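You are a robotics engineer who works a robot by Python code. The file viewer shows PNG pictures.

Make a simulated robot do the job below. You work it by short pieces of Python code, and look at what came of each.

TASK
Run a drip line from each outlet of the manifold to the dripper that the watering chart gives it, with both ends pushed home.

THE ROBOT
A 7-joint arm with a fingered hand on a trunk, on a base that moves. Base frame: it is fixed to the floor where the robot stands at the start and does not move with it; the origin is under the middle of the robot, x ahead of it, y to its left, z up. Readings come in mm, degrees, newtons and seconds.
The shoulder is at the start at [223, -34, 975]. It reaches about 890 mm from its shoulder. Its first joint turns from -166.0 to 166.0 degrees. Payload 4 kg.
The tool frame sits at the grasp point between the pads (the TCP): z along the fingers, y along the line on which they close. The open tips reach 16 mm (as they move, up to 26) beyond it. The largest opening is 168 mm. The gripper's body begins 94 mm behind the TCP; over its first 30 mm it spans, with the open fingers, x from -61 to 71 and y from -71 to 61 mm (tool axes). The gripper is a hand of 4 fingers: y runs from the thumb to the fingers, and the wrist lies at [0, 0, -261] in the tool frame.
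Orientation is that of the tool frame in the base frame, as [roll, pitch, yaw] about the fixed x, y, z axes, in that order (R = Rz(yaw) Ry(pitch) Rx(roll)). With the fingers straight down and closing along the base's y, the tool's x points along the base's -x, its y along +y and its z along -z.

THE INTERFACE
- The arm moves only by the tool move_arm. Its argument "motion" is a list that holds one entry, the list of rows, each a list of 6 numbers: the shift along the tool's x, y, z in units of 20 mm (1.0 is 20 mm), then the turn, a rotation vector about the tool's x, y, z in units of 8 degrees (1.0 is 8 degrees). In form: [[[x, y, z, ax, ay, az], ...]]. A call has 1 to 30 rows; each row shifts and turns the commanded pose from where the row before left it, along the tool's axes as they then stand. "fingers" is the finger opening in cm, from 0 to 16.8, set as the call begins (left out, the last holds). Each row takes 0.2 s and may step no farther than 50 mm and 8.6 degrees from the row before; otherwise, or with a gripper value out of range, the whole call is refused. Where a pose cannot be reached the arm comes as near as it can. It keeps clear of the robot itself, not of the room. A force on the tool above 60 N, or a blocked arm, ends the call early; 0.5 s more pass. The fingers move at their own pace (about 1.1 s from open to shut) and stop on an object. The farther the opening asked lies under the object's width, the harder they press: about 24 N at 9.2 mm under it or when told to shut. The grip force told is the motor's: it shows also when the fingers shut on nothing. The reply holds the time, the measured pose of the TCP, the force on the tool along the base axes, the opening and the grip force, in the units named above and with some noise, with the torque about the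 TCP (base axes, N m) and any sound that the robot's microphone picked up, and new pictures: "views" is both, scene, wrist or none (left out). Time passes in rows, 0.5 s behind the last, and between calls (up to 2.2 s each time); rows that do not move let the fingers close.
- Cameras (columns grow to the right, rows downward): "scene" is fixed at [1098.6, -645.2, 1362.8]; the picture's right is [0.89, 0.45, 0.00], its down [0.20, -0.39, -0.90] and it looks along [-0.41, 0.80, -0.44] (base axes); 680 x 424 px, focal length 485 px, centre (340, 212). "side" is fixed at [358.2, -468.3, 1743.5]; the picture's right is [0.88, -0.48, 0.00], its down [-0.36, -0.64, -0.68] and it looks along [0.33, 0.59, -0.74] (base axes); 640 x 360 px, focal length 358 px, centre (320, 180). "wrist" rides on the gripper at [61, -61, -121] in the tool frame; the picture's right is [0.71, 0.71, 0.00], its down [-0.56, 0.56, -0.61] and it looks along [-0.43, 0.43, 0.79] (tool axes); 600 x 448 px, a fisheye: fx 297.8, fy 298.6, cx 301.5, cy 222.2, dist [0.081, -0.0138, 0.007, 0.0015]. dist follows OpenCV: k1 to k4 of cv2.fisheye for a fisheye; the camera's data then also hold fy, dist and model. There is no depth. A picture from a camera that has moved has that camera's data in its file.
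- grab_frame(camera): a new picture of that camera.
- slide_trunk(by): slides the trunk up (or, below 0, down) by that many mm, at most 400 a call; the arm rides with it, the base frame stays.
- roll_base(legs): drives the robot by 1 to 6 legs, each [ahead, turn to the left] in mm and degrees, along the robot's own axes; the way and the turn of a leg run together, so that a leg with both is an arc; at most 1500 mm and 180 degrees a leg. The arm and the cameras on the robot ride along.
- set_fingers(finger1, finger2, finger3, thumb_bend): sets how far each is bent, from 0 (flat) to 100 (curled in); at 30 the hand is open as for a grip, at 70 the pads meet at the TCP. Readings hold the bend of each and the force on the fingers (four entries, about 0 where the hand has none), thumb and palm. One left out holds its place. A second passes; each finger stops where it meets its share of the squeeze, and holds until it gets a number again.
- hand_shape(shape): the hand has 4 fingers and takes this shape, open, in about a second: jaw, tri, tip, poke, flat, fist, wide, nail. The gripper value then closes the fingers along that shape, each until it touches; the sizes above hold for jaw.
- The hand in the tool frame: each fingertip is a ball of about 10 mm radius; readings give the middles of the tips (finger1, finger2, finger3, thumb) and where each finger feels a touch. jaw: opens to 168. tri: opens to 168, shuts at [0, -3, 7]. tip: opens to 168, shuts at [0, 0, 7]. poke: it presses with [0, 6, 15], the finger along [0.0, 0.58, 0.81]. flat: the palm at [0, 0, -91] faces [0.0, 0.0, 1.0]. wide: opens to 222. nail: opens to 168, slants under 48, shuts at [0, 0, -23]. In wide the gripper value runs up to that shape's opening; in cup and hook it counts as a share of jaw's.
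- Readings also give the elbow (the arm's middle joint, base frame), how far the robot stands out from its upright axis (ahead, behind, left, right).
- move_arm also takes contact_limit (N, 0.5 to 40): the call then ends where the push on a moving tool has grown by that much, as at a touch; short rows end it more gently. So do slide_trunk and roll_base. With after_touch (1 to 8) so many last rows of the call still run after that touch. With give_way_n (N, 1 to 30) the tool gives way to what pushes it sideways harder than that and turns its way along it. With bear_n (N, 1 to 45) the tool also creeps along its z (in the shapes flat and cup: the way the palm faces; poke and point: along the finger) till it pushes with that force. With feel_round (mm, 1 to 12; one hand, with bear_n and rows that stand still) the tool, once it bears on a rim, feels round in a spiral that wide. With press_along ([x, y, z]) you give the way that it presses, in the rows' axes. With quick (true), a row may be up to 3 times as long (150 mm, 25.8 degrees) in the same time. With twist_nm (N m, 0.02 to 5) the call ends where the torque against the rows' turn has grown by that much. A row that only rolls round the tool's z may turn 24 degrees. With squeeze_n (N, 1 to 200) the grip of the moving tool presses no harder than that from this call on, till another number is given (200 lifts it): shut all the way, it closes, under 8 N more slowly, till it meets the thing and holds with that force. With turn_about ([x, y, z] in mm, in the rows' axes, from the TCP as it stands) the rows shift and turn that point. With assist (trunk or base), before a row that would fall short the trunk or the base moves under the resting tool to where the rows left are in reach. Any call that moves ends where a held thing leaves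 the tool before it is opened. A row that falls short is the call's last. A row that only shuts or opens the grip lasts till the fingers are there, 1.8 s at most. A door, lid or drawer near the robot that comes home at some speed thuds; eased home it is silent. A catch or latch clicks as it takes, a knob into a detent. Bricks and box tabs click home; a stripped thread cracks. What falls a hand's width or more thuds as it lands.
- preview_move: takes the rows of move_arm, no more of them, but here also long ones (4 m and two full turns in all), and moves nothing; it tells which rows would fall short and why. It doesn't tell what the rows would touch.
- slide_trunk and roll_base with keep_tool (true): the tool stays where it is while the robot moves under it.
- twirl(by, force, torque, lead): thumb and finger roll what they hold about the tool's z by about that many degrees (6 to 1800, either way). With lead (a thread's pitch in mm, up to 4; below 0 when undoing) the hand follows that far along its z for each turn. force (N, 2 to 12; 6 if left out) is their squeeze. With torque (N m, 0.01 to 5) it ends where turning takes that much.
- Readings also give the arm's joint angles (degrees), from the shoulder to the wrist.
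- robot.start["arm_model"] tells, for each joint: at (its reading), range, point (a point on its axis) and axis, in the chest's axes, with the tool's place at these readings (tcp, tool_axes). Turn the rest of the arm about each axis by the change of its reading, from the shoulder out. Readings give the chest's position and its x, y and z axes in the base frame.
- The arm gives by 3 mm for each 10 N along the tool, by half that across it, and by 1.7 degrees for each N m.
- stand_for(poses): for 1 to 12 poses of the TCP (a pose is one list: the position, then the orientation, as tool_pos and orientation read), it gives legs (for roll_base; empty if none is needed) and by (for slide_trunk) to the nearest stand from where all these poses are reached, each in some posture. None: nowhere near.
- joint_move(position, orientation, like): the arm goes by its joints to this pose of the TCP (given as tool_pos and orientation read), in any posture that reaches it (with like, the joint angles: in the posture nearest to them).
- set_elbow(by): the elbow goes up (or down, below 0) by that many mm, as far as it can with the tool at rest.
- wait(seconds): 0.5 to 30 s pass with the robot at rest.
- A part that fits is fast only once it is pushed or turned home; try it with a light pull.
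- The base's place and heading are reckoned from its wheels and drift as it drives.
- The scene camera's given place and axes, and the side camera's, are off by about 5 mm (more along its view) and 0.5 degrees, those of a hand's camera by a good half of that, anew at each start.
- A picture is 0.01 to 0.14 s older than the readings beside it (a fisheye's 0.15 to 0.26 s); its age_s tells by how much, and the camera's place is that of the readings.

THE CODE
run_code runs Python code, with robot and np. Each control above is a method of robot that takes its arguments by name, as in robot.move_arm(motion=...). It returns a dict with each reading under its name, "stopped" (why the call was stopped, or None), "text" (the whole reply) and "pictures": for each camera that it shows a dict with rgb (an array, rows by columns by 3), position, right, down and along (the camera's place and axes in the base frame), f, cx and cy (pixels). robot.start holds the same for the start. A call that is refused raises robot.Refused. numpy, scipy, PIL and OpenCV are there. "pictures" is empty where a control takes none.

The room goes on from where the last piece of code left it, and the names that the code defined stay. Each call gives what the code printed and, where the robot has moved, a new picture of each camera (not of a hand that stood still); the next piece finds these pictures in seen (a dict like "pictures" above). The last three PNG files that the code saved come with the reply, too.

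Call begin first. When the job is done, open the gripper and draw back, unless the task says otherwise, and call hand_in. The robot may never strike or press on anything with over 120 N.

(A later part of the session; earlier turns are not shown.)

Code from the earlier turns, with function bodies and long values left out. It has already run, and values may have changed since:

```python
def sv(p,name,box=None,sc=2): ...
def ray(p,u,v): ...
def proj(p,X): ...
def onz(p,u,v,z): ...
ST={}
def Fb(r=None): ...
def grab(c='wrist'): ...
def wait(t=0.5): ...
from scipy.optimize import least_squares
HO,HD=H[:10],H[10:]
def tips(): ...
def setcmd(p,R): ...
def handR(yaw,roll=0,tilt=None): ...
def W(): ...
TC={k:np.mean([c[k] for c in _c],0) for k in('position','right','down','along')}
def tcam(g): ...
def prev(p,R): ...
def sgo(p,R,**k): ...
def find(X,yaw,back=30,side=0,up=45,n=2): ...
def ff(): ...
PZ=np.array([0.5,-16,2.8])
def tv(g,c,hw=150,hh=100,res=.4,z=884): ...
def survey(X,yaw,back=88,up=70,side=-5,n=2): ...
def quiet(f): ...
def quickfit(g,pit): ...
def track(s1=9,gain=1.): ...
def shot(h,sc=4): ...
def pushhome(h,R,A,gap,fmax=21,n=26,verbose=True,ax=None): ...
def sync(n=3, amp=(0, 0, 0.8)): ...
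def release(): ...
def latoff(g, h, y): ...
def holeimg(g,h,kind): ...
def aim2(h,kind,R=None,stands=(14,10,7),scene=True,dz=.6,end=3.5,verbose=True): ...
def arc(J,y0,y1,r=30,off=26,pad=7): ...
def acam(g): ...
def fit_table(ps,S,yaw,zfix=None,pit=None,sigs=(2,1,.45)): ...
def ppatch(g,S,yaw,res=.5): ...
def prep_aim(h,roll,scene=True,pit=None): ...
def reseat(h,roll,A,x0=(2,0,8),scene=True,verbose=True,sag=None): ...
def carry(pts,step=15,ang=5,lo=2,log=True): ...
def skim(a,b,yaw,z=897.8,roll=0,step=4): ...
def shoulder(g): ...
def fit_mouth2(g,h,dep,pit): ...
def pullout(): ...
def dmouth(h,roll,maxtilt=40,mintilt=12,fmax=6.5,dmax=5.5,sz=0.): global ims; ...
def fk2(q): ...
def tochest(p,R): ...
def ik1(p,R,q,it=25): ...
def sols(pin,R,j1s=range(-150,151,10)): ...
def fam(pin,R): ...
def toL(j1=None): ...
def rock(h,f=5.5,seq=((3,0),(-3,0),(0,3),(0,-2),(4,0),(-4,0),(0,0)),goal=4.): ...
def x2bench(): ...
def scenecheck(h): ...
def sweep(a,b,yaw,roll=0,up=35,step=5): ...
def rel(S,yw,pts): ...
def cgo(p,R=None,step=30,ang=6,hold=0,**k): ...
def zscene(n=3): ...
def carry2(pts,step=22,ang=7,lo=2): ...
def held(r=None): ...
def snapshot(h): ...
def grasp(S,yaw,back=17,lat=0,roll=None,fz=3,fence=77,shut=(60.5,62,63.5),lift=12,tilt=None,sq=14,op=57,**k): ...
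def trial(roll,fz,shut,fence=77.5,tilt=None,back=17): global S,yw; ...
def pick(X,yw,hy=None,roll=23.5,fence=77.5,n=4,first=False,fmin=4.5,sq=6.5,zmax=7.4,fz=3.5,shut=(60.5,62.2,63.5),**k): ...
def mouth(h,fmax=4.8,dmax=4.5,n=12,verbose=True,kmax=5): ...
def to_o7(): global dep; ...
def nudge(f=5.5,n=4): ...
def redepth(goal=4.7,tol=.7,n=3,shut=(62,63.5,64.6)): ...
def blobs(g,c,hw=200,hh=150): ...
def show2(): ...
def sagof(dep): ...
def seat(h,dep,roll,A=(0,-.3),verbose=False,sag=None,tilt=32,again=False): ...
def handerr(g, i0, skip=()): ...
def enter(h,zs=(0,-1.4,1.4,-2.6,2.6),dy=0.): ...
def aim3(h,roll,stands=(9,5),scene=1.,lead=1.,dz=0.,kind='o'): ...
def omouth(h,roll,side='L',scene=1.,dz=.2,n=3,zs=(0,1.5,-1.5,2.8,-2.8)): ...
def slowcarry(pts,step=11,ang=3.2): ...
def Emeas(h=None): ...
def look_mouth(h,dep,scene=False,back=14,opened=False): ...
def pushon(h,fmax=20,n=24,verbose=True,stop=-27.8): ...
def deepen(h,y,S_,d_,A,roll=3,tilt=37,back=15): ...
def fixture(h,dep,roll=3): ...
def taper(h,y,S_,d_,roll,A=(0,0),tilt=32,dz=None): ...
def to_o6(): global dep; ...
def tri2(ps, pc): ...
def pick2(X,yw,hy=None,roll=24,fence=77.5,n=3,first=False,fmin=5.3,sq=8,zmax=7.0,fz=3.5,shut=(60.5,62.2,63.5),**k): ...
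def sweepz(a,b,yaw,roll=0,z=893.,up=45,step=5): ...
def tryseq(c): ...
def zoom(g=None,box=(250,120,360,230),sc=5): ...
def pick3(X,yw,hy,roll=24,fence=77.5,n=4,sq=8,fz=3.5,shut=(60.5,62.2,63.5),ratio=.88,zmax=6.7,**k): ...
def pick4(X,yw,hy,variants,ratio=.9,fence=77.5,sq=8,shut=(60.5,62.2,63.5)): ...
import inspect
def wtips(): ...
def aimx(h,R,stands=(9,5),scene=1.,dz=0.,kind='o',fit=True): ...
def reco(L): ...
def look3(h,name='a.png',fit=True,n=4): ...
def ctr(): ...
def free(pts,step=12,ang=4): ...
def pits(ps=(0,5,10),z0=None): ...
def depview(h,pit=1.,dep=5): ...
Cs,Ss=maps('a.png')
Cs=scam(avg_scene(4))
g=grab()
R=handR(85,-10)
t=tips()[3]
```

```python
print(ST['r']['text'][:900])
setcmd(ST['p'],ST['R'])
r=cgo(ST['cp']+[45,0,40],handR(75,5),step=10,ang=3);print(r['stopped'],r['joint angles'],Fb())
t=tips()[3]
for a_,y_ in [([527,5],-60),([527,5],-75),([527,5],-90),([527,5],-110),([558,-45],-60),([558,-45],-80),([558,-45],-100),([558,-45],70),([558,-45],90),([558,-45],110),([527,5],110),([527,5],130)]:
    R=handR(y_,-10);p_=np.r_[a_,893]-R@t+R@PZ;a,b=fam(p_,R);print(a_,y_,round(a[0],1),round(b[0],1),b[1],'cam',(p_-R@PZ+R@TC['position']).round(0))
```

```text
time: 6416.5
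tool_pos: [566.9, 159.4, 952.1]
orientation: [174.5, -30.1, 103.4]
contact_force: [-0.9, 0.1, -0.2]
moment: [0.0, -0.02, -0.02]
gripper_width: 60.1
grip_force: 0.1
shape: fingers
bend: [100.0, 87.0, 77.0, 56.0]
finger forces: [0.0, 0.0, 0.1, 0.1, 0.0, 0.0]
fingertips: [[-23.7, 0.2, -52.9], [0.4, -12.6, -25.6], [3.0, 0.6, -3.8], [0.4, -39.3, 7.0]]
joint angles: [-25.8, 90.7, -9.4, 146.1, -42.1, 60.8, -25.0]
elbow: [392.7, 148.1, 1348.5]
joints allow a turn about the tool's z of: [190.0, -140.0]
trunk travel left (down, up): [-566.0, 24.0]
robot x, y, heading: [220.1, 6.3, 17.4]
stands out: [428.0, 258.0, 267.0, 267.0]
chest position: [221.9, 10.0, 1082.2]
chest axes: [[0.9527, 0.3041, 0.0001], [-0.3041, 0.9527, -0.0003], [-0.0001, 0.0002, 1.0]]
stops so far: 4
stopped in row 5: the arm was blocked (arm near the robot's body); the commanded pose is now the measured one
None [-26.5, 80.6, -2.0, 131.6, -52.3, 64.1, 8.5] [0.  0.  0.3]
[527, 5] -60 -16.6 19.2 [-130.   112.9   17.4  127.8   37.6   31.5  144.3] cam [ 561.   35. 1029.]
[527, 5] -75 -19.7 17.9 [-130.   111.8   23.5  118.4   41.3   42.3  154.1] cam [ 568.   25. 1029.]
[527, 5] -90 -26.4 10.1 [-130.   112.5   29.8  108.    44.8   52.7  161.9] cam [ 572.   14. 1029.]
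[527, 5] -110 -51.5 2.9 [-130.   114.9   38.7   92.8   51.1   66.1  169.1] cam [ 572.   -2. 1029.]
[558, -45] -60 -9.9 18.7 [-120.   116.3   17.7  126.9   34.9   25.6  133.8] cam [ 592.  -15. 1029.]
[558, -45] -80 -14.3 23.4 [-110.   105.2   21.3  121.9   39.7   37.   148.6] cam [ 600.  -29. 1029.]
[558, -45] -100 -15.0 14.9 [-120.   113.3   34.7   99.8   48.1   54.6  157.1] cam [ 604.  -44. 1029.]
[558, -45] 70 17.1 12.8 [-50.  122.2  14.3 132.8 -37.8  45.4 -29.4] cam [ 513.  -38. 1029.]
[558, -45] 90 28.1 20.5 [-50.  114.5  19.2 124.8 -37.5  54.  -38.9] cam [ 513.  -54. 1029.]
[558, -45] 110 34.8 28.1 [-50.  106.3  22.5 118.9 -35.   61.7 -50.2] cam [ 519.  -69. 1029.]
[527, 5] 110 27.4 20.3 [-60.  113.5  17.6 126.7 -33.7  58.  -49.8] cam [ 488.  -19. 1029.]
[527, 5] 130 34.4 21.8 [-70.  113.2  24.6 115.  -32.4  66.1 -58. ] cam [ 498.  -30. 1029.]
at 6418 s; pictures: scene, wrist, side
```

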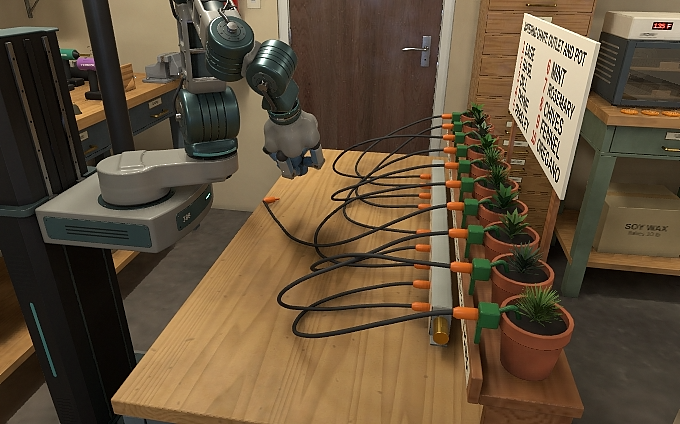

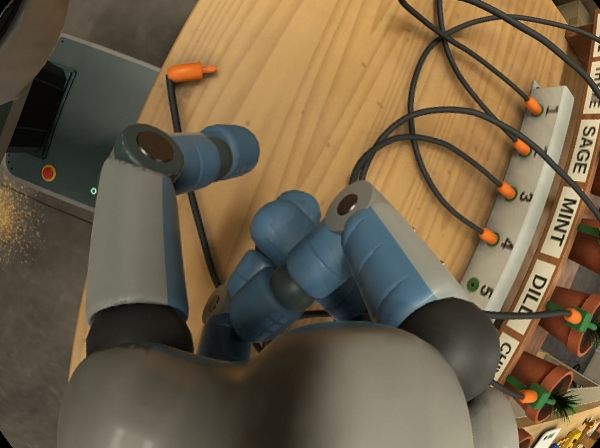

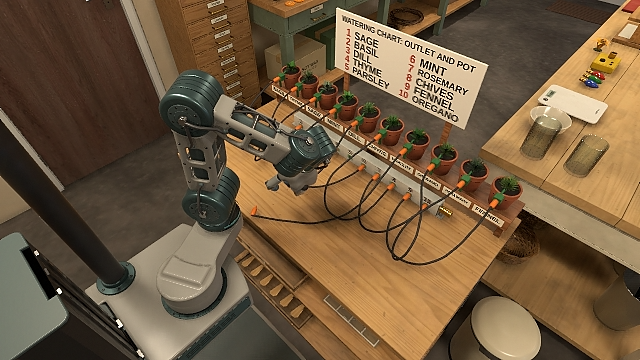

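```python
def sweep2(a,b,yaw,roll=-10,z=892.5,up=45,step=5):
    R=handR(yaw,roll);t=tips()[3]
    for zz in (940,900):
        r=cgo(np.r_[a,zz]-R@t,R,step=12,ang=4)
        if r['stopped']: setcmd(ST['p'],ST['R']);print('halt');return False
    cgo(ST['cp'],hold=1);e=W()[1]-np.r_[a,900];e=np.clip(e,-3,3)*[.7,.7,0]
    r=quiet(lambda:cgo(np.r_[a,z-1]-R@t-e,R,step=2,contact_limit=1.5));zc=(ST['cp']+R@t)[2]+(.5 if r['stopped'] else 0);print('thumb',W()[1].round(1),round(zc,1),r['stopped'])
    for q in list(np.atleast_2d(b))+[None]:
        T=np.r_[q,zc]-R@t-e if q is not None else ST['cp']+[0,0,up]
        for i in range(3):
            r=quiet(lambda:cgo(T,R,step=step if q is not None else 15))
            if not r['stopped']: break
            if 'held thing' not in r['stopped']: setcmd(ST['p'],ST['R']);print(r['stopped']);return False
        if q is not None: print('  at',W()[1].round(1),Fb())
    return True
ok=sweep2([572,-60],[[595,-50],[612,-36]],80)
if ok:
    sgo([620,-10,990],handR(75,10));wait(.5);g=grab();sv(tv(g,[600,30],130,90,.35),'a.png',None,1.2);print(blobs(g,[600,70],80,70),ST['r']['joint angles'])
```

```text
thumb [571.4 -61.8 892.4] 893.2 stopped in row 5: the force on the tool changed by as much as was asked; the commanded pose now lies on the row's line, as far along as the tool got
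  at [594.8 -52.  894.7] [-0.7 -0.2  2. ]
  at [613.8 -36.7 894.8] [-0.6  0.3  0.9]
[(array([559.6,  71.3]), np.float64(23.858510479488196), np.int32(1404))] [-31.2, 83.7, 6.2, 123.9, -52.9, 67.2, 12.6]
at 6429 s; pictures: scene, wrist, side, a.png
```

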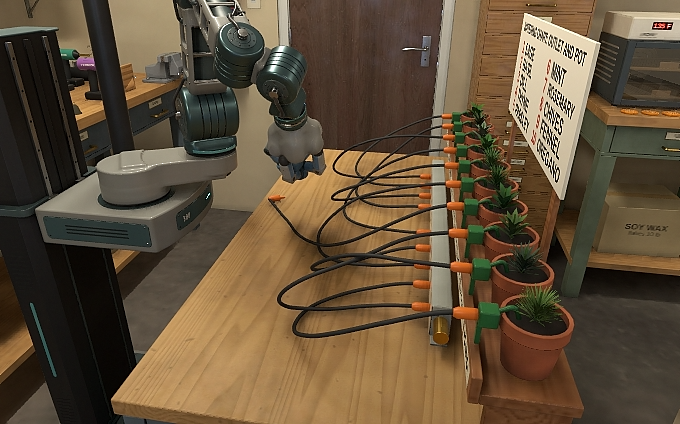

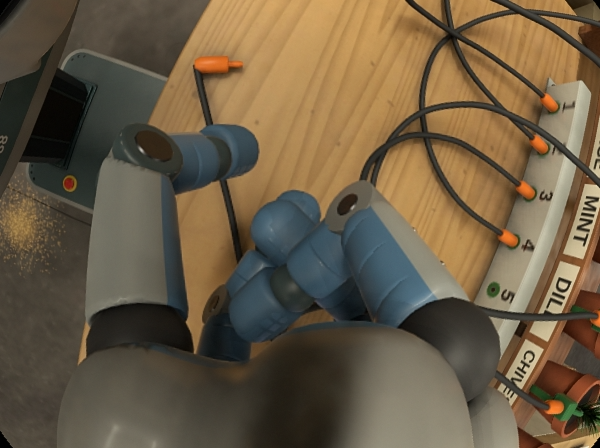

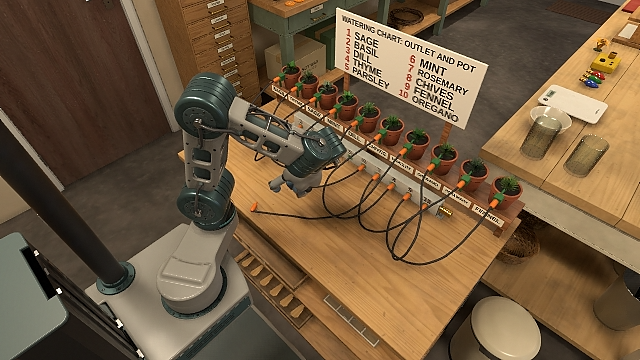

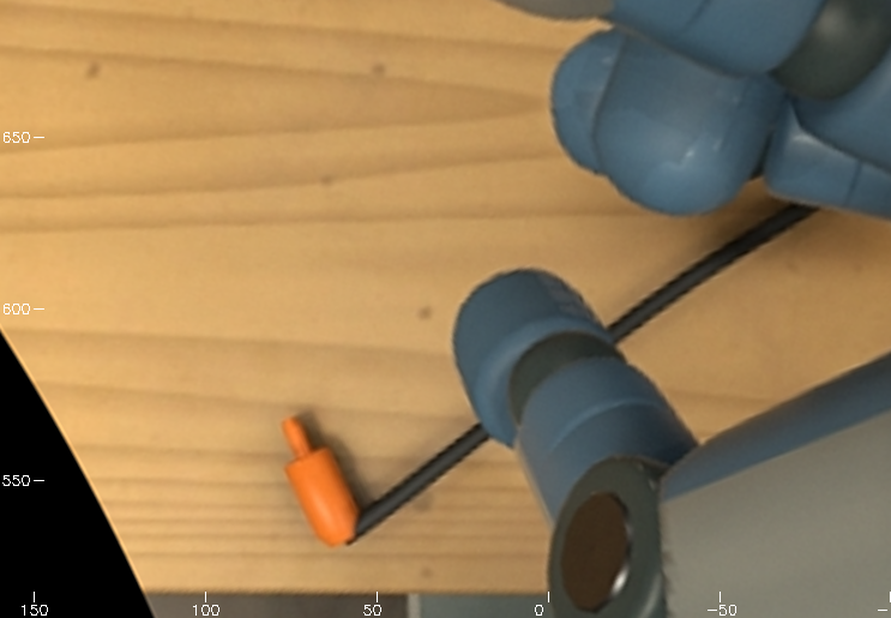

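```python
ok=sweep2([547,17],[[575,32],[600,42],[618,44]],85,roll=-2)
if ok:
    sgo([630,10,990],handR(75,12));wait(.5);g=grab();sv(tv(g,[610,50],130,90,.35),'a.png',None,1.2);print(blobs(g,[610,80],80,70),ST['r']['joint angles'])
```

```text
thumb [546.9  17.7 891.9] 893.8 stopped in row 5: the force on the tool changed by as much as was asked; the commanded pose now lies on the row's line, as far along as the tool got
  at [573.   32.  895.3] [-0.4 -0.1 -0.5]
  at [599.2  43.2 891.7] [-0.8 -0.3  0.3]
  at [616.2  45.8 891.6] [-0.4  0.7  1.2]
[(array([636.7, 110.7]), np.float64(39.86656409625178), np.int32(1391))] [-35.4, 83.9, 10.4, 119.3, -56.3, 67.1, 20.1]
at 6442 s; pictures: scene, wrist, side, a.png
```

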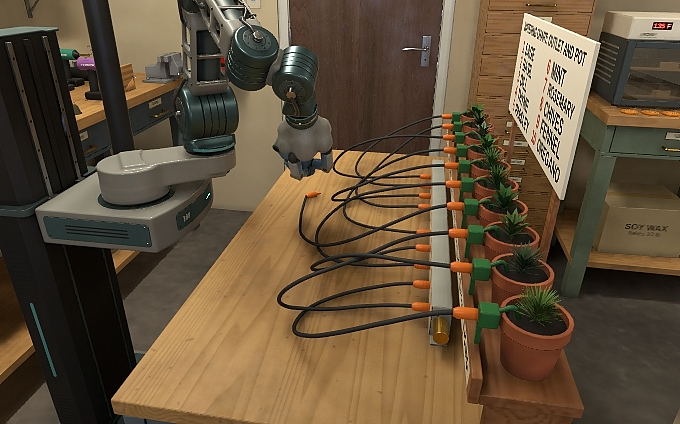

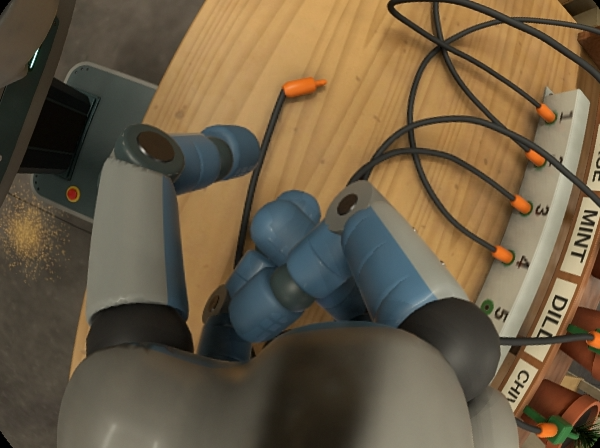

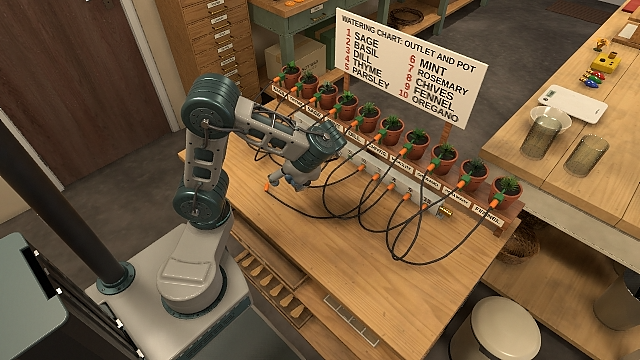

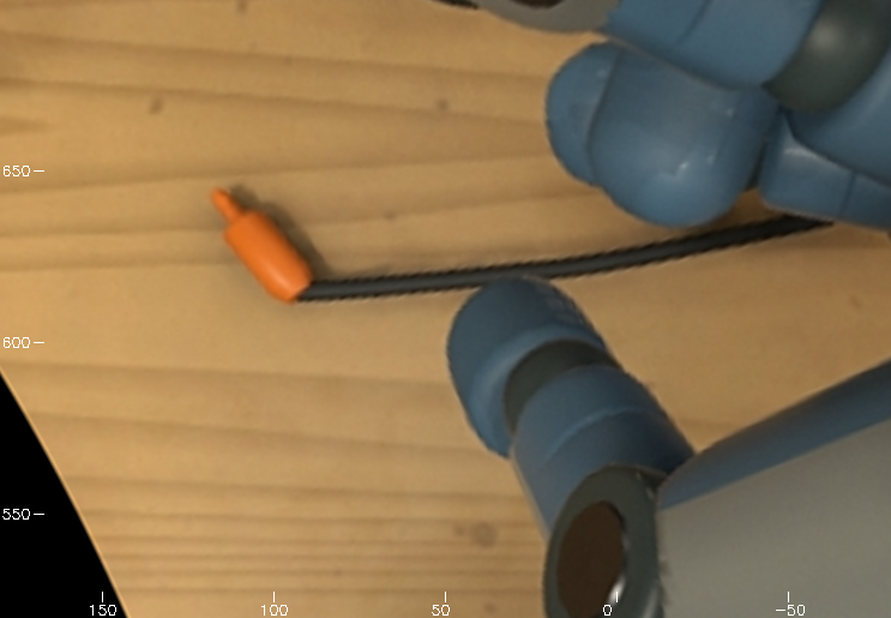

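```python
J=np.array([614.5,92.]);A_=arc(J,40,108,r=31);print(np.round(A_))
t=tips()[3]
for y_ in (-60,-45,-20,0,20,40,60):
    R=handR(y_,-6);o=[]
    for a_ in (A_[0],A_[-1]):
        p_=np.r_[a_,893]-R@t+R@PZ;a,b=fam(p_,R);o.append((round(b[0],1),b[1].round(0).tolist()))
    print(y_,o,'cam',(p_-R@PZ+R@TC['position']).round(0),'wrist',(p_-R@PZ+R@[0,0,-261]).round(0))
```

```text
[[645.  96.]
 [642. 105.]
 [637. 114.]
 [628. 120.]
 [619. 123.]]
-60 [(np.float64(29.4), [-130.0, 106.0, 39.0, 91.0, 44.0, 43.0, 141.0]), (np.float64(25.4), [-130.0, 101.0, 37.0, 96.0, 44.0, 44.0, 147.0])] cam [ 646.  147. 1031.] wrist [ 540.  231. 1127.]
-45 [(np.float64(35.2), [-120.0, 100.0, 28.0, 111.0, 34.0, 29.0, 134.0]), (np.float64(32.0), [-130.0, 103.0, 30.0, 108.0, 37.0, 33.0, 138.0])] cam [ 638.  153. 1031.] wrist [ 514.  207. 1127.]
-20 [(np.float64(25.4), [-120.0, 110.0, 20.0, 121.0, 20.0, 14.0, 111.0]), (np.float64(23.6), [-130.0, 111.0, 22.0, 120.0, 24.0, 16.0, 117.0])] cam [ 624.  159. 1031.] wrist [ 489.  155. 1127.]
0 [(np.float64(17.6), [-110.0, 114.0, 15.0, 129.0, 4.0, 6.0, 84.0]), (np.float64(17.6), [-120.0, 115.0, 15.0, 129.0, 8.0, 6.0, 91.0])] cam [ 611.  158. 1031.] wrist [ 486.  108. 1127.]
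20 [(np.float64(16.1), [-100.0, 119.0, 14.0, 131.0, -14.0, 7.0, 56.0]), (np.float64(13.9), [-110.0, 121.0, 13.0, 132.0, -10.0, 6.0, 62.0])] cam [ 599.  153. 1031.] wrist [ 499.   64. 1127.]
40 [(np.float64(15.8), [-90.0, 119.0, 17.0, 128.0, -27.0, 16.0, 32.0]), (np.float64(11.7), [-100.0, 123.0, 15.0, 130.0, -24.0, 14.0, 36.0])] cam [ 590.  145. 1031.] wrist [ 526.   26. 1127.]
60 [(np.float64(21.3), [-80.0, 114.0, 21.0, 122.0, -35.0, 28.0, 15.0]), (np.float64(15.6), [-90.0, 119.0, 19.0, 125.0, -33.0, 25.0, 17.0])] cam [ 584.  134. 1031.] wrist [ 565.    0. 1127.]
at 6442 s; pictures: none, as the robot has not moved
```

```python
A_=arc(J,40,108,r=31,pad=12);print(np.round(A_))
sgo([640,60,990],handR(30,0))
ok=sweep2(A_[0],A_[1:],25,roll=-6,step=3)
if ok:
    sgo([615,30,975],handR(75,15));wait(.5);g=grab();sv(tv(g,[610,70],110,70,.3),'a.png',None,1.2);bl=blobs(g,[610,100],80,70);print(bl,ST['r']['joint angles'])
```

```text
[[645.  93.]
 [643. 104.]
 [638. 113.]
 [629. 119.]
 [619. 123.]]
thumb [645.4  93.8 891.6] 893.8 stopped in row 5: the force on the tool changed by as much as was asked; the commanded pose now lies on the row's line, as far along as the tool got
  at [643.7 103.5 891.6] [-0.6  0.8  0.8]
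  at [636.8 112.  891.7] [-0.4 -0.3  1.1]
  at [628.9 119.1 891.2] [-0.3  0.6  0.6]
  at [619.9 122.8 894. ] [-1.1 -0.1  1.6]
[(array([604.6, 123.2]), np.float64(68.00509250676124), np.int32(1378))] [-59.0, 105.3, 24.2, 104.1, -62.5, 68.9, 29.8]
at 6457 s; pictures: scene, wrist, side, a.png
```

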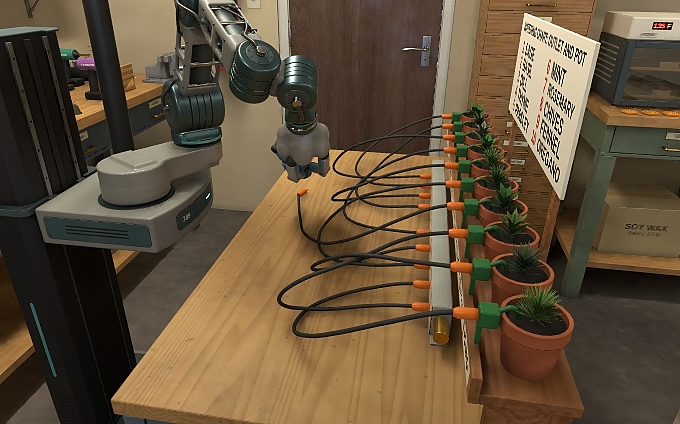

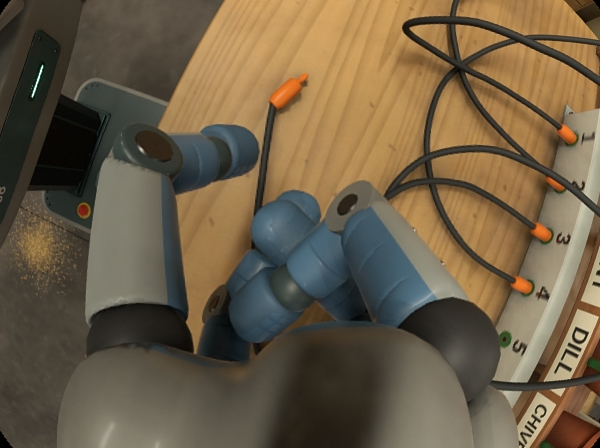

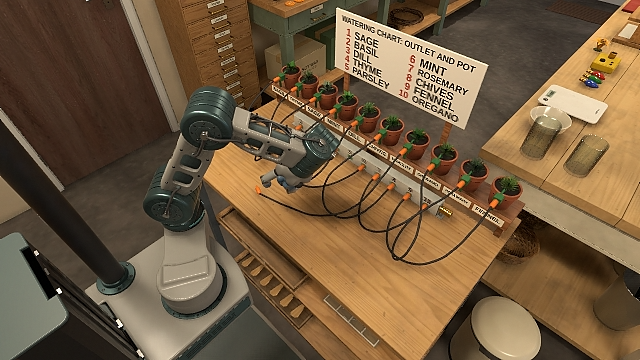

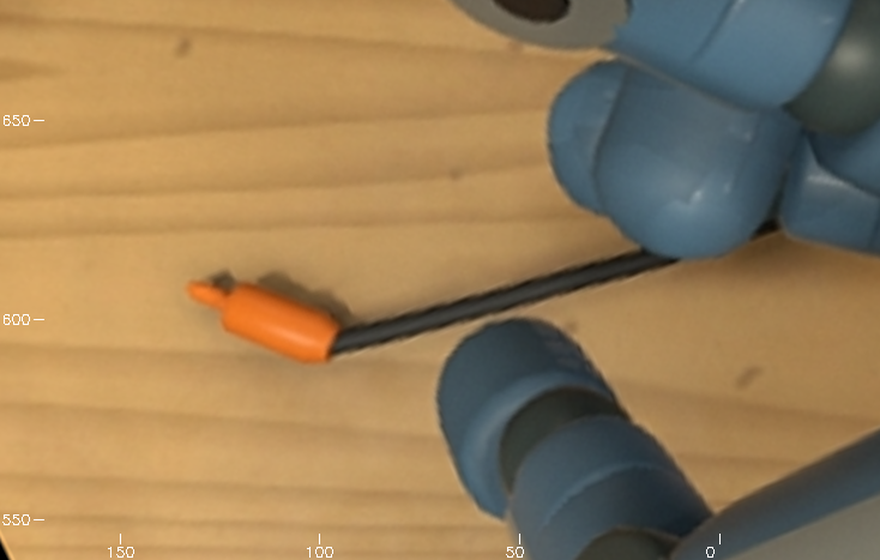

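```python
J=np.array([593.5,96.5]);A_=arc(J,68,122,r=34,off=22,pad=11);A_=[a+np.array([-2.5*i,0]) for i,a in enumerate(A_)];print(np.round(A_))
ok=sweep2(A_[0],A_[1:],65,roll=-3,step=3)
if ok:
    sgo([600,35,965],handR(85,15));wait(.5);g=grab();sv(tv(g,[600,70],110,70,.3),'a.png',None,1.2);bl=blobs(g,[590,110],80,60);print(bl,ST['r']['joint angles'])
```

```text
[[621. 116.]
 [610. 125.]
 [595. 130.]
 [580. 130.]]
thumb [620.8 117.7 892.4] 891.5 None
  at [611.1 124.9 893.4] [-0.8  0.1  5.1]
  at [592.6 131.  893.3] [-0.4  0.2  1.6]
  at [582.3 132.  891.2] [-3.4  2.1  8.3]
[(array([570.5, 124.2]), np.float64(108.07555004219057), np.int32(1337))] [-59.1, 102.1, 24.2, 105.7, -57.2, 71.8, 18.6]
at 6470 s; pictures: scene, wrist, side, a.png
```

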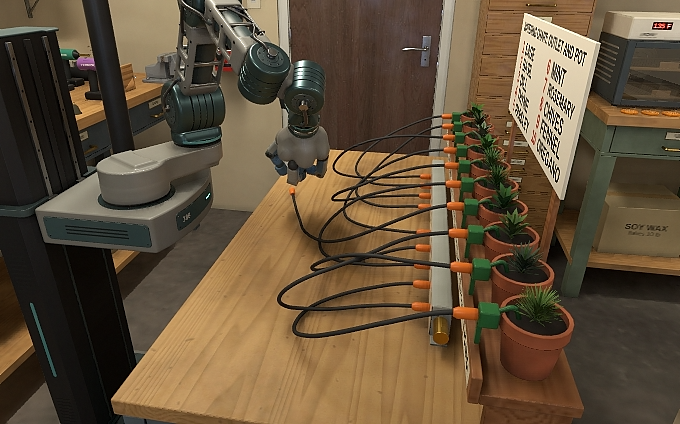

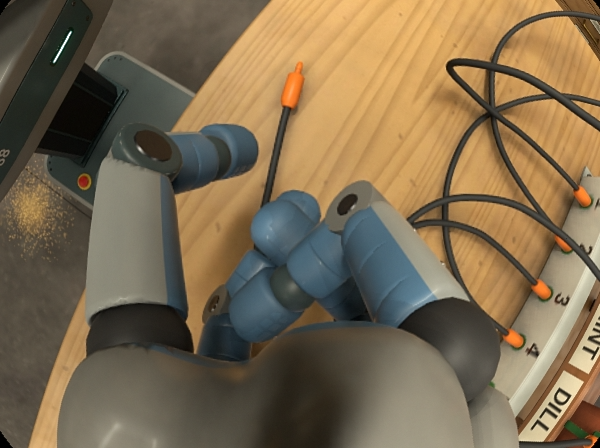

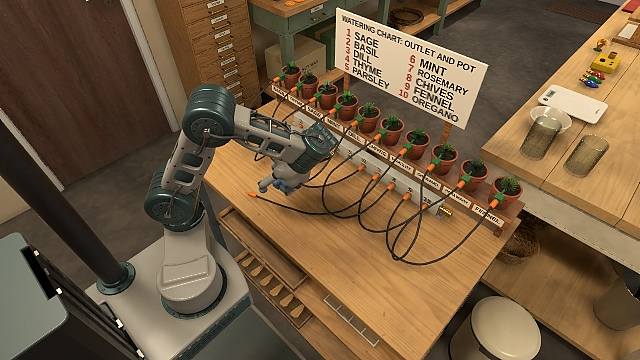

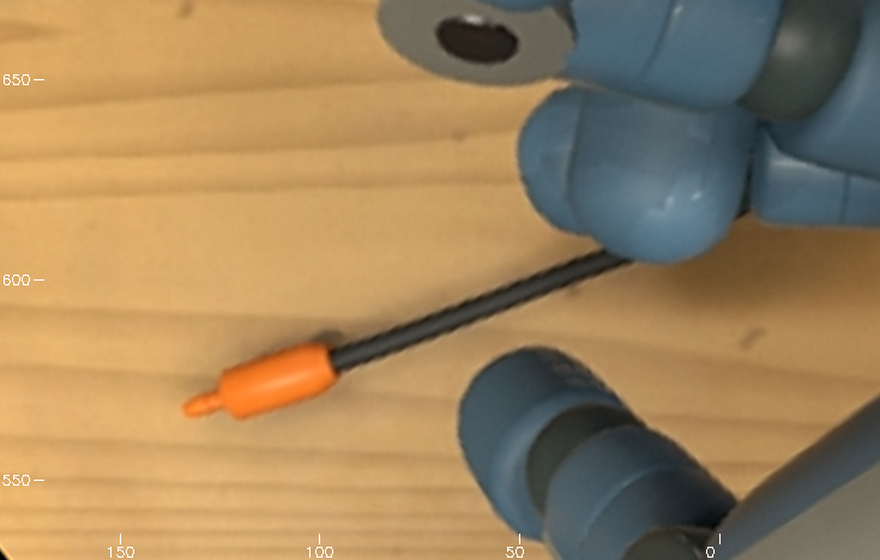

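```python
for p_,y_,r_ in [([576,107,887],110,24.5),([581,95,931],108,23),([600,95,900],98,20),([645,60,930],75,15),([690,15,975],50,12),([750,-20,1010],28,8),([815,-30,1020],10,0),([825,-30,960],0,0),([825,18,955],0,3)]:
    R=handR(y_,r_);a,b=fam(np.array(p_,float),R);print(p_,y_,round(b[0],1),b[1])
X,yw,hy=survey([571,123],108,up=55,back=55,side=5)
VAR=[dict(roll=25.5,tilt=30,fz=3.5,back=18.7),dict(roll=24.5,tilt=30,fz=3.5,back=18.7)]
ok=pick4(X,yw,hy,VAR[:1],ratio=.88);print(ok,ff(),ST['r']['joint angles']);sv(zoom(),'a.png',None,1)
```

```text
[576, 107, 887] 110 40.3 [-70.   89.5  40.5  98.4 -39.4  74.7   3.3]
[581, 95, 931] 108 38.7 [-60.   82.8  30.4 105.4 -45.1  76.3   7.5]
[600, 95, 900] 98 39.5 [-60.   86.3  32.8 107.5 -41.1  67.1   6.6]
[645, 60, 930] 75 32.9 [-60.   98.4  29.3 105.2 -51.1  61.   23.9]
[690, 15, 975] 50 30.7 [-50.   97.3  17.9 111.4 -53.3  53.5  40.1]
[750, -20, 1010] 28 36.5 [-50.   95.9  13.  108.1 -47.5  45.8  57.9]
[815, -30, 1020] 10 43.7 [-60.   91.3  14.5 100.9 -24.3  38.2  69.3]
[825, -30, 960] 0 39.3 [-70.   95.7  23.6 100.3 -13.7  27.7  74.7]
[825, 18, 955] 0 42.7 [-70.   90.8  21.9 104.3 -13.6  25.4  80. ]
survey [571.9 122.4 886.3] 108.2 0.17 cable {33: np.float64(0.2), 43: np.float64(0.8)} hand yaw 108.2
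 plug [571.1 121.5] 108.8 {'roll': 25.5, 'tilt': 30, 'fz': 3.5, 'back': 18.7}
down 3.4 (4.0, 0.1) [890.8 898.1] shut 3.9 (7.1, 6.0) [891.2 891.3] up (6.9, 6.4) [77.0, 63.0]
   hold [  2.   -6.1   2.1  -0.2 -19.2   7.2] (6.8, 6.4) 0.94
False (0.0, 0.0) [-65.2, 86.7, 35.2, 99.6, -50.3, 78.7, 14.3]
at 6489 s; pictures: scene, wrist, side, a.png
```

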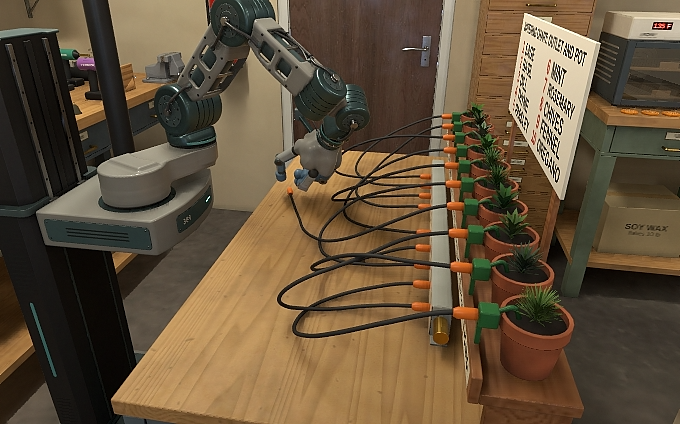

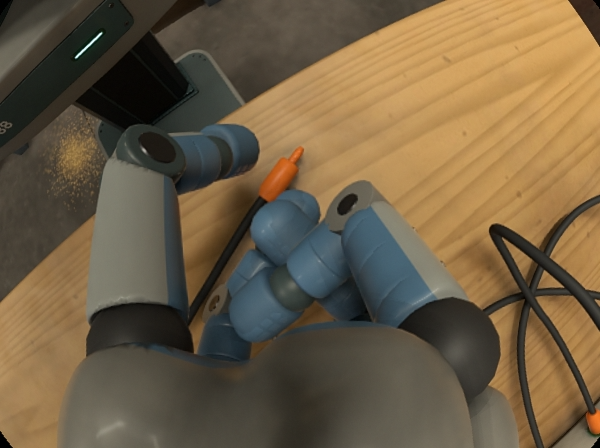

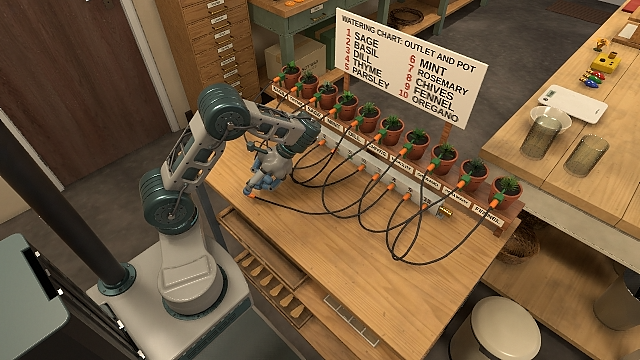

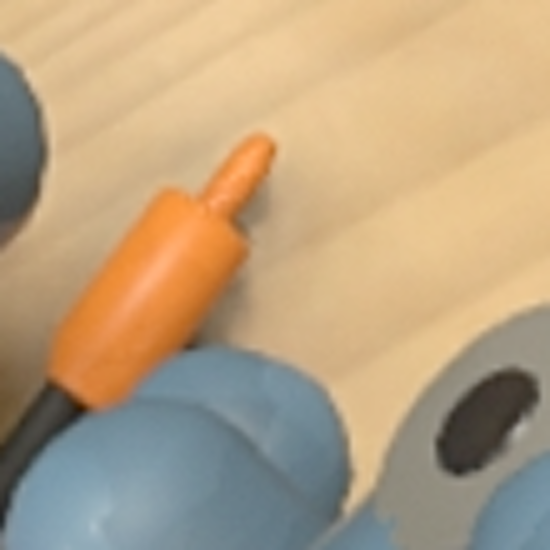

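```python
X,yw=quiet(lambda:find(X,yw,n=1));print(X,yw)
VAR=[dict(roll=26,tilt=30,fz=3.6,back=18.7),dict(roll=25.5,tilt=30,fz=3.8,back=18.7)]
ok=pick4(X,yw,max(yw,109),VAR,ratio=.88);print(ok,ff(),ST['r']['joint angles']);sv(zoom(),'a.png',None,1)
```

```text
[563.3 121.1 886.3] 111.9233226657159
 plug [563.5 120.5] 112.4 {'roll': 26, 'tilt': 30, 'fz': 3.6, 'back': 18.7}
down 3.0 (3.5, 0.0) [890.2 896. ] shut 3.1 (4.3, 6.3) [890.6 891.1] up (6.0, 4.9) [77.0, 62.0]
   hold [  0.3  -5.7   1.4   0.2 -17.8   7.2] (7.3, 6.4) 0.88
 plug [566.4 120.6] 110.8 {'roll': 25.5, 'tilt': 30, 'fz': 3.8, 'back': 18.7}
down 3.0 (4.1, 0.1) [889.4 896. ] shut 3.7 (7.1, 6.4) [890.  890.1] up (6.8, 6.1) [77.0, 63.0]
   hold [  1.7  -5.6   1.8  -0.  -19.2   6.6] (6.7, 6.1) 0.91
True (6.7, 6.1) [-69.2, 88.7, 38.9, 98.2, -41.2, 77.7, 4.1]
at 6520 s; pictures: scene, wrist, side, a.png
```

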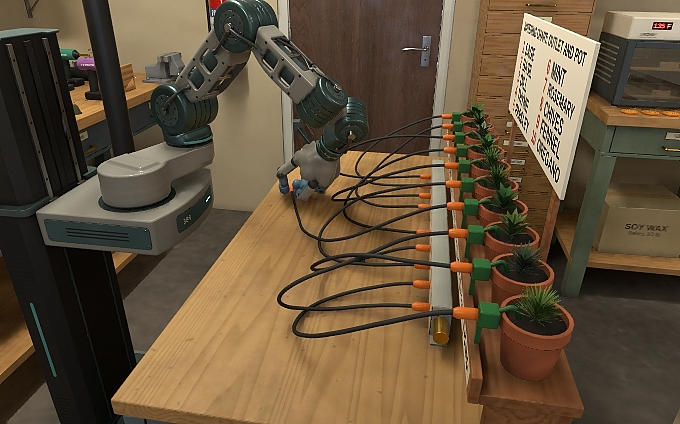

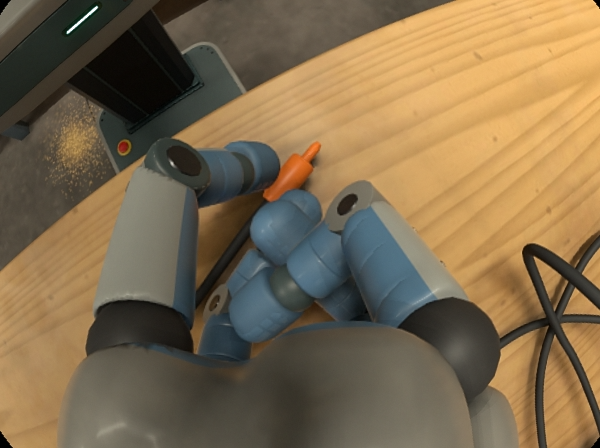

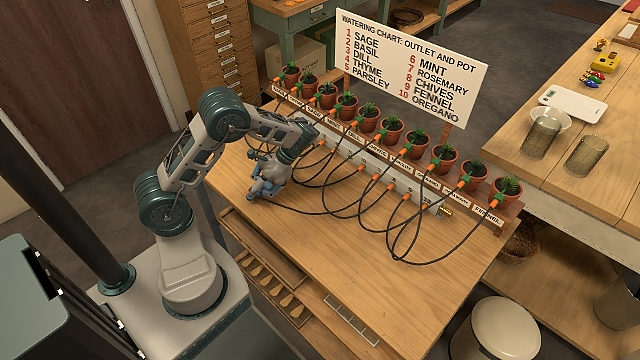

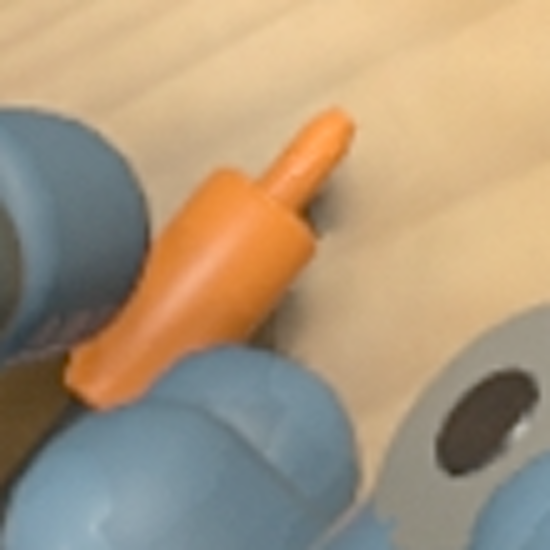

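```python
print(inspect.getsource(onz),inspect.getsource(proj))
import sys
g=grab();c=tcam(g)
def ray_(c,uv):
    f=lambda a:proj(c,c['position']+100*(c['along']+a[0]*c['right']+a[1]*c['down']))-uv
    a=least_squares(f,[0,0]).x;d=c['along']+a[0]*c['right']+a[1]*c['down'];return d/np.linalg.norm(d)
def hit(c,uv,ax,val): d=ray_(c,np.array(uv,float));return c['position']+d*(val-c['position'][ax])/d[ax]
for nm,uv,ax,val in [('thumb knuckle',(185,160),0,11),('thumb base',(140,338),0,3),('f1 knuckle',(347,205),1,-11),('f1 base',(455,345),1,-3),('f3 knuckle',(215,302),1,-11)]: print(nm,hit(c,uv,ax,val))
print(tips());print('side',Ss['position'],'scene',Cs['position'])
sv(Ss,'a.png',(280,100,440,270),6);sv(Cs,'b.png',(290,130,470,290),6)
```

```text
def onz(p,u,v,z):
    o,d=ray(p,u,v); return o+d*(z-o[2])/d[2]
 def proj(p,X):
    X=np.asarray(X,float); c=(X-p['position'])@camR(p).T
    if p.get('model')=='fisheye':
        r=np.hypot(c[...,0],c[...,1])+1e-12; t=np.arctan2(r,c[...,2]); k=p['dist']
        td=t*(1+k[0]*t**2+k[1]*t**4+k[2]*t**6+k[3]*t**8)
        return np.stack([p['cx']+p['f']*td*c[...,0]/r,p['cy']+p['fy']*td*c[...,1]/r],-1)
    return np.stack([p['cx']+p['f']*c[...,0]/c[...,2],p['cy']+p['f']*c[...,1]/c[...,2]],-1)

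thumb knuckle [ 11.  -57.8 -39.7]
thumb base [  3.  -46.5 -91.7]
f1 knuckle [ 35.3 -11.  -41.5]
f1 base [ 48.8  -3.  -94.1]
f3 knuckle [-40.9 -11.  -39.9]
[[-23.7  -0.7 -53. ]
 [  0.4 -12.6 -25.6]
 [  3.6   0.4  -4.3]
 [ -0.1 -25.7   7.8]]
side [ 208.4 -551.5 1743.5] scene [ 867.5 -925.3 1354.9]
at 6520 s; pictures: a.png, b.png
```

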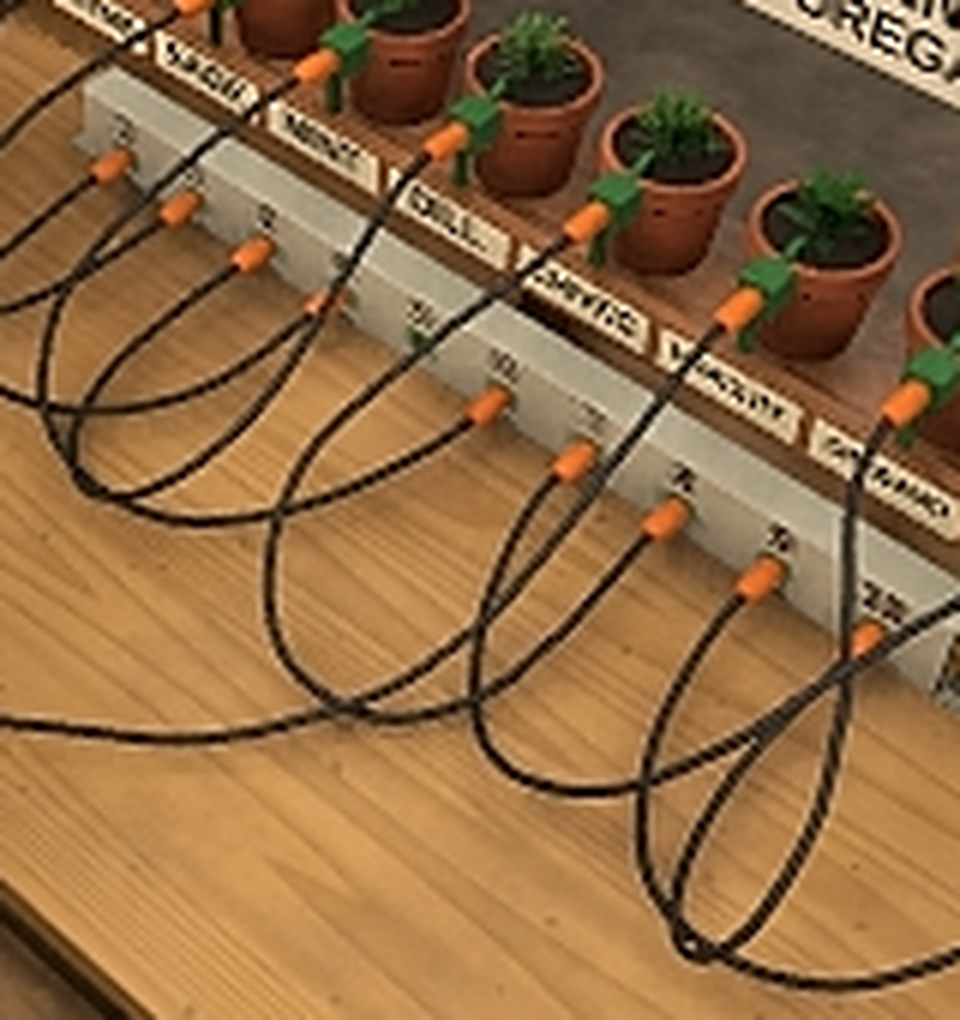

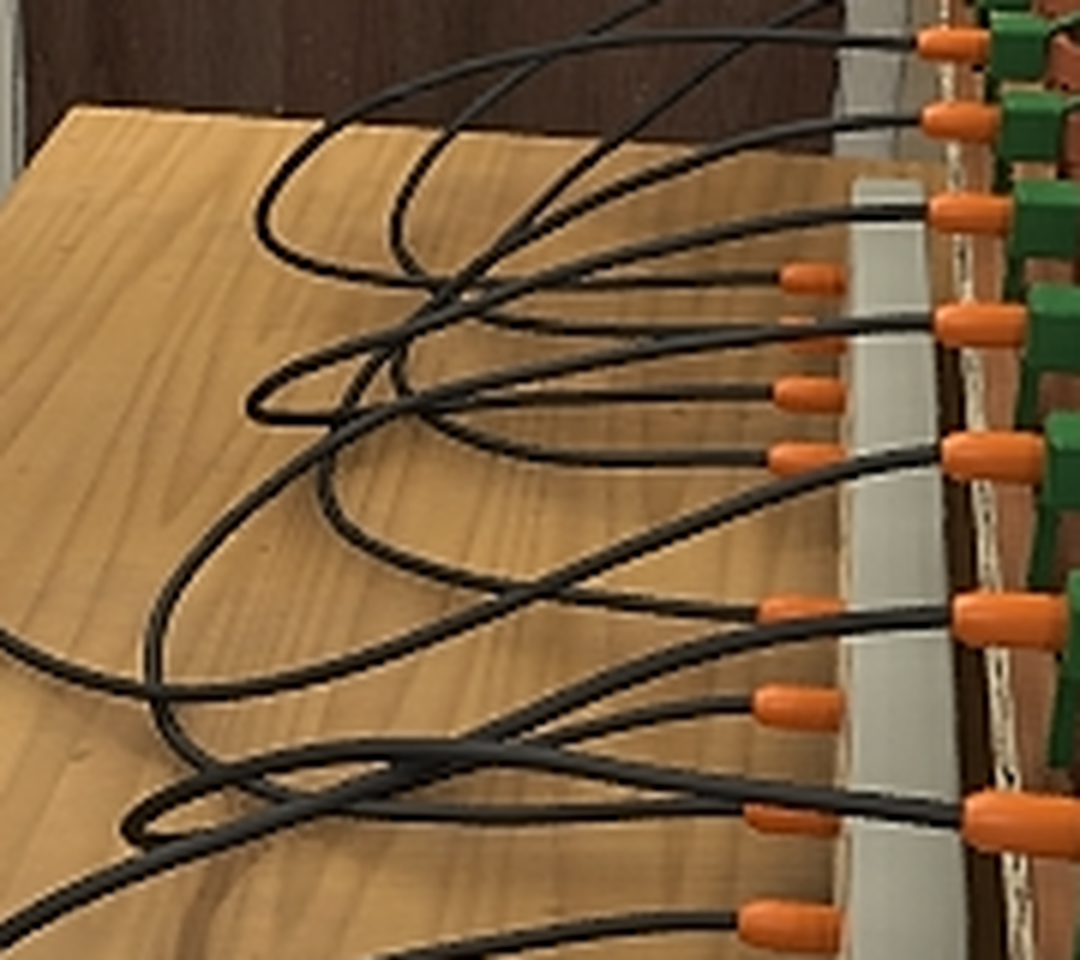

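```python
from scipy.interpolate import CubicSpline
def dens(P,n=300):
    P=np.array(P,float);s=np.r_[0,np.cumsum(np.linalg.norm(np.diff(P,axis=0),axis=1))];return CubicSpline(s,P)(np.linspace(0,s[-1],n))
def tri_(sa,sb):
    A=np.array(sa)/6+[290,130]-.5;Bb=dens(np.array(sb)/6+[280,100]-.5);out=[]
    RB=[ray(Ss,*q) for q in Bb];ob=RB[0][0];DB=np.array([r_[1]/np.linalg.norm(r_[1]) for r_ in RB])
    for q in A:
        o,d=ray(Cs,*q);d=d/np.linalg.norm(d);n=np.cross(d,DB);e=((ob-o)@n.T)/np.linalg.norm(n,axis=1);k=np.nonzero(e[1:]*e[:-1]<0)[0]
        k=k[0] if len(k) else np.argmin(abs(e));t_=np.linalg.lstsq(np.c_[d,-DB[k]],ob-o,rcond=None)[0];out.append(o+d*t_[0])
    return np.array(out)
CL=tri_([(930,212),(850,214),(750,228),(650,252),(550,280),(450,313),(350,348),(290,372),(255,403)],[(425,155),(385,205),(345,275),(315,330),(290,370),(250,420),(200,463),(150,490),(115,497),(85,485)])
HL=tri_([(935,322),(850,324),(750,333),(650,348),(550,368),(450,392),(380,413),(320,450),(250,510),(190,575),(160,630),(153,690)],[(568,235),(520,275),(450,330),(390,378),(330,430),(295,480),(275,535),(268,590),(280,650),(320,697),(390,718)])
print(CL.round());print(HL.round())
```

```text
[[ 922.   14. 1015.]
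 [ 896.    7. 1015.]
 [ 863.   -2. 1011.]
 [ 831.  -13. 1004.]
 [ 799.  -23.  996.]
 [ 767.  -29.  984.]
 [ 733.  -27.  967.]
 [ 710.  -16.  952.]
 [ 692.   18.  923.]]
[[ 922.  -81. 1014.]
 [ 896.  -80. 1011.]
 [ 866.  -77. 1004.]
 [ 835.  -71.  994.]
 [ 804.  -64.  982.]
 [ 771.  -59.  968.]
 [ 749.  -62.  960.]
 [ 730.  -68.  947.]
 [ 708.  -80.  929.]
 [ 692.  -99.  913.]
 [ 687. -121.  904.]
 [ 692. -154.  901.]]
at 6520 s; pictures: none, as the robot has not moved
```

```python
h=HO[4].copy()
slowcarry([([578,102,900],106,21),([600,92,908],97,18),([640,55,940],78,14),([690,-10,985],56,11)],step=10,ang=3)
sv(zoom(),'a.png',None,1)
```

```text
c 106 (6.7, 6.0) [[1.6, -6.5, 2.0], [0.0, -18.4, 7.3]]
   c 97 (6.6, 6.1) [[2.2, -6.5, 2.4], [0.0, -18.9, 6.8]]
   c 78 (6.5, 6.1) [[2.3, -6.9, 1.3], [-0.6, -18.2, 6.8]]
   c 56 (6.4, 6.0) [[2.4, -6.0, 2.1], [-0.4, -17.6, 6.6]]
at 6526 s; pictures: scene, wrist, side, a.png
```

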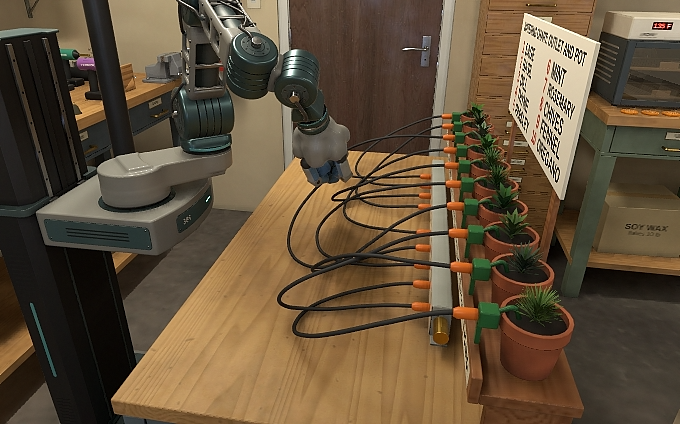

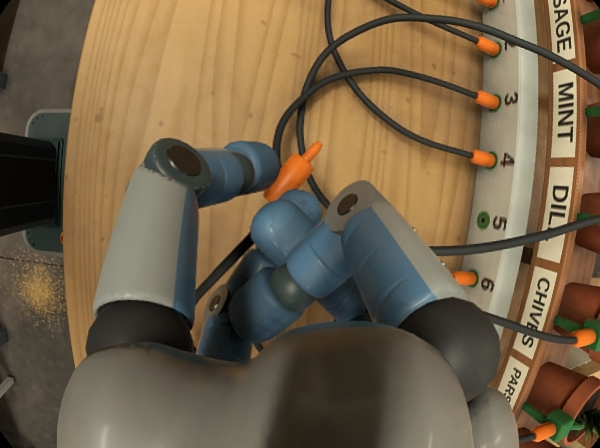

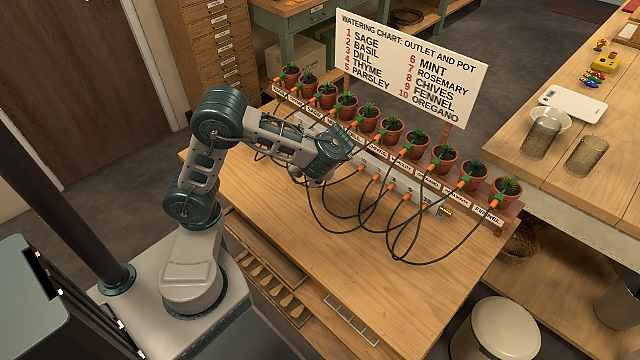

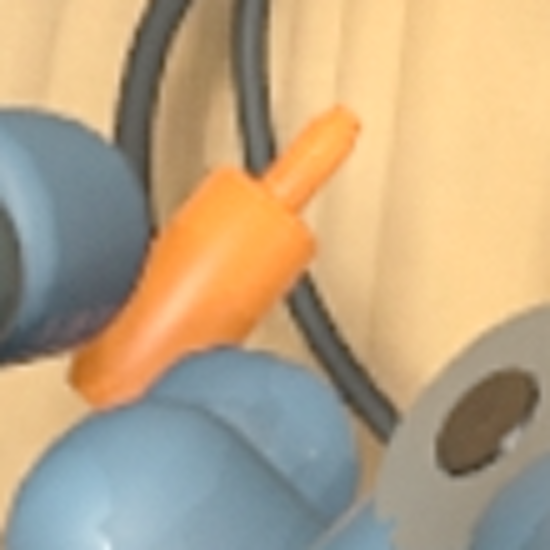

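```python
slowcarry([([760,-52,1014],28,9),([825,-46,1028],13,8),([868,-39,1032],6,8)],step=10,ang=3)
sv(zoom(),'a.png',None,1)
```

```text
c 28 (6.0, 5.6) [[-0.1, -5.3, 3.4], [0.3, -18.2, 6.9]]
   c 13 (5.6, 5.0) [[1.9, -4.5, 2.7], [1.1, -17.9, 6.9]]
   c 6 (5.7, 5.0) [[2.0, -4.9, 2.9], [-0.2, -18.1, 6.0]]
at 6531 s; pictures: scene, wrist, side, a.png
```

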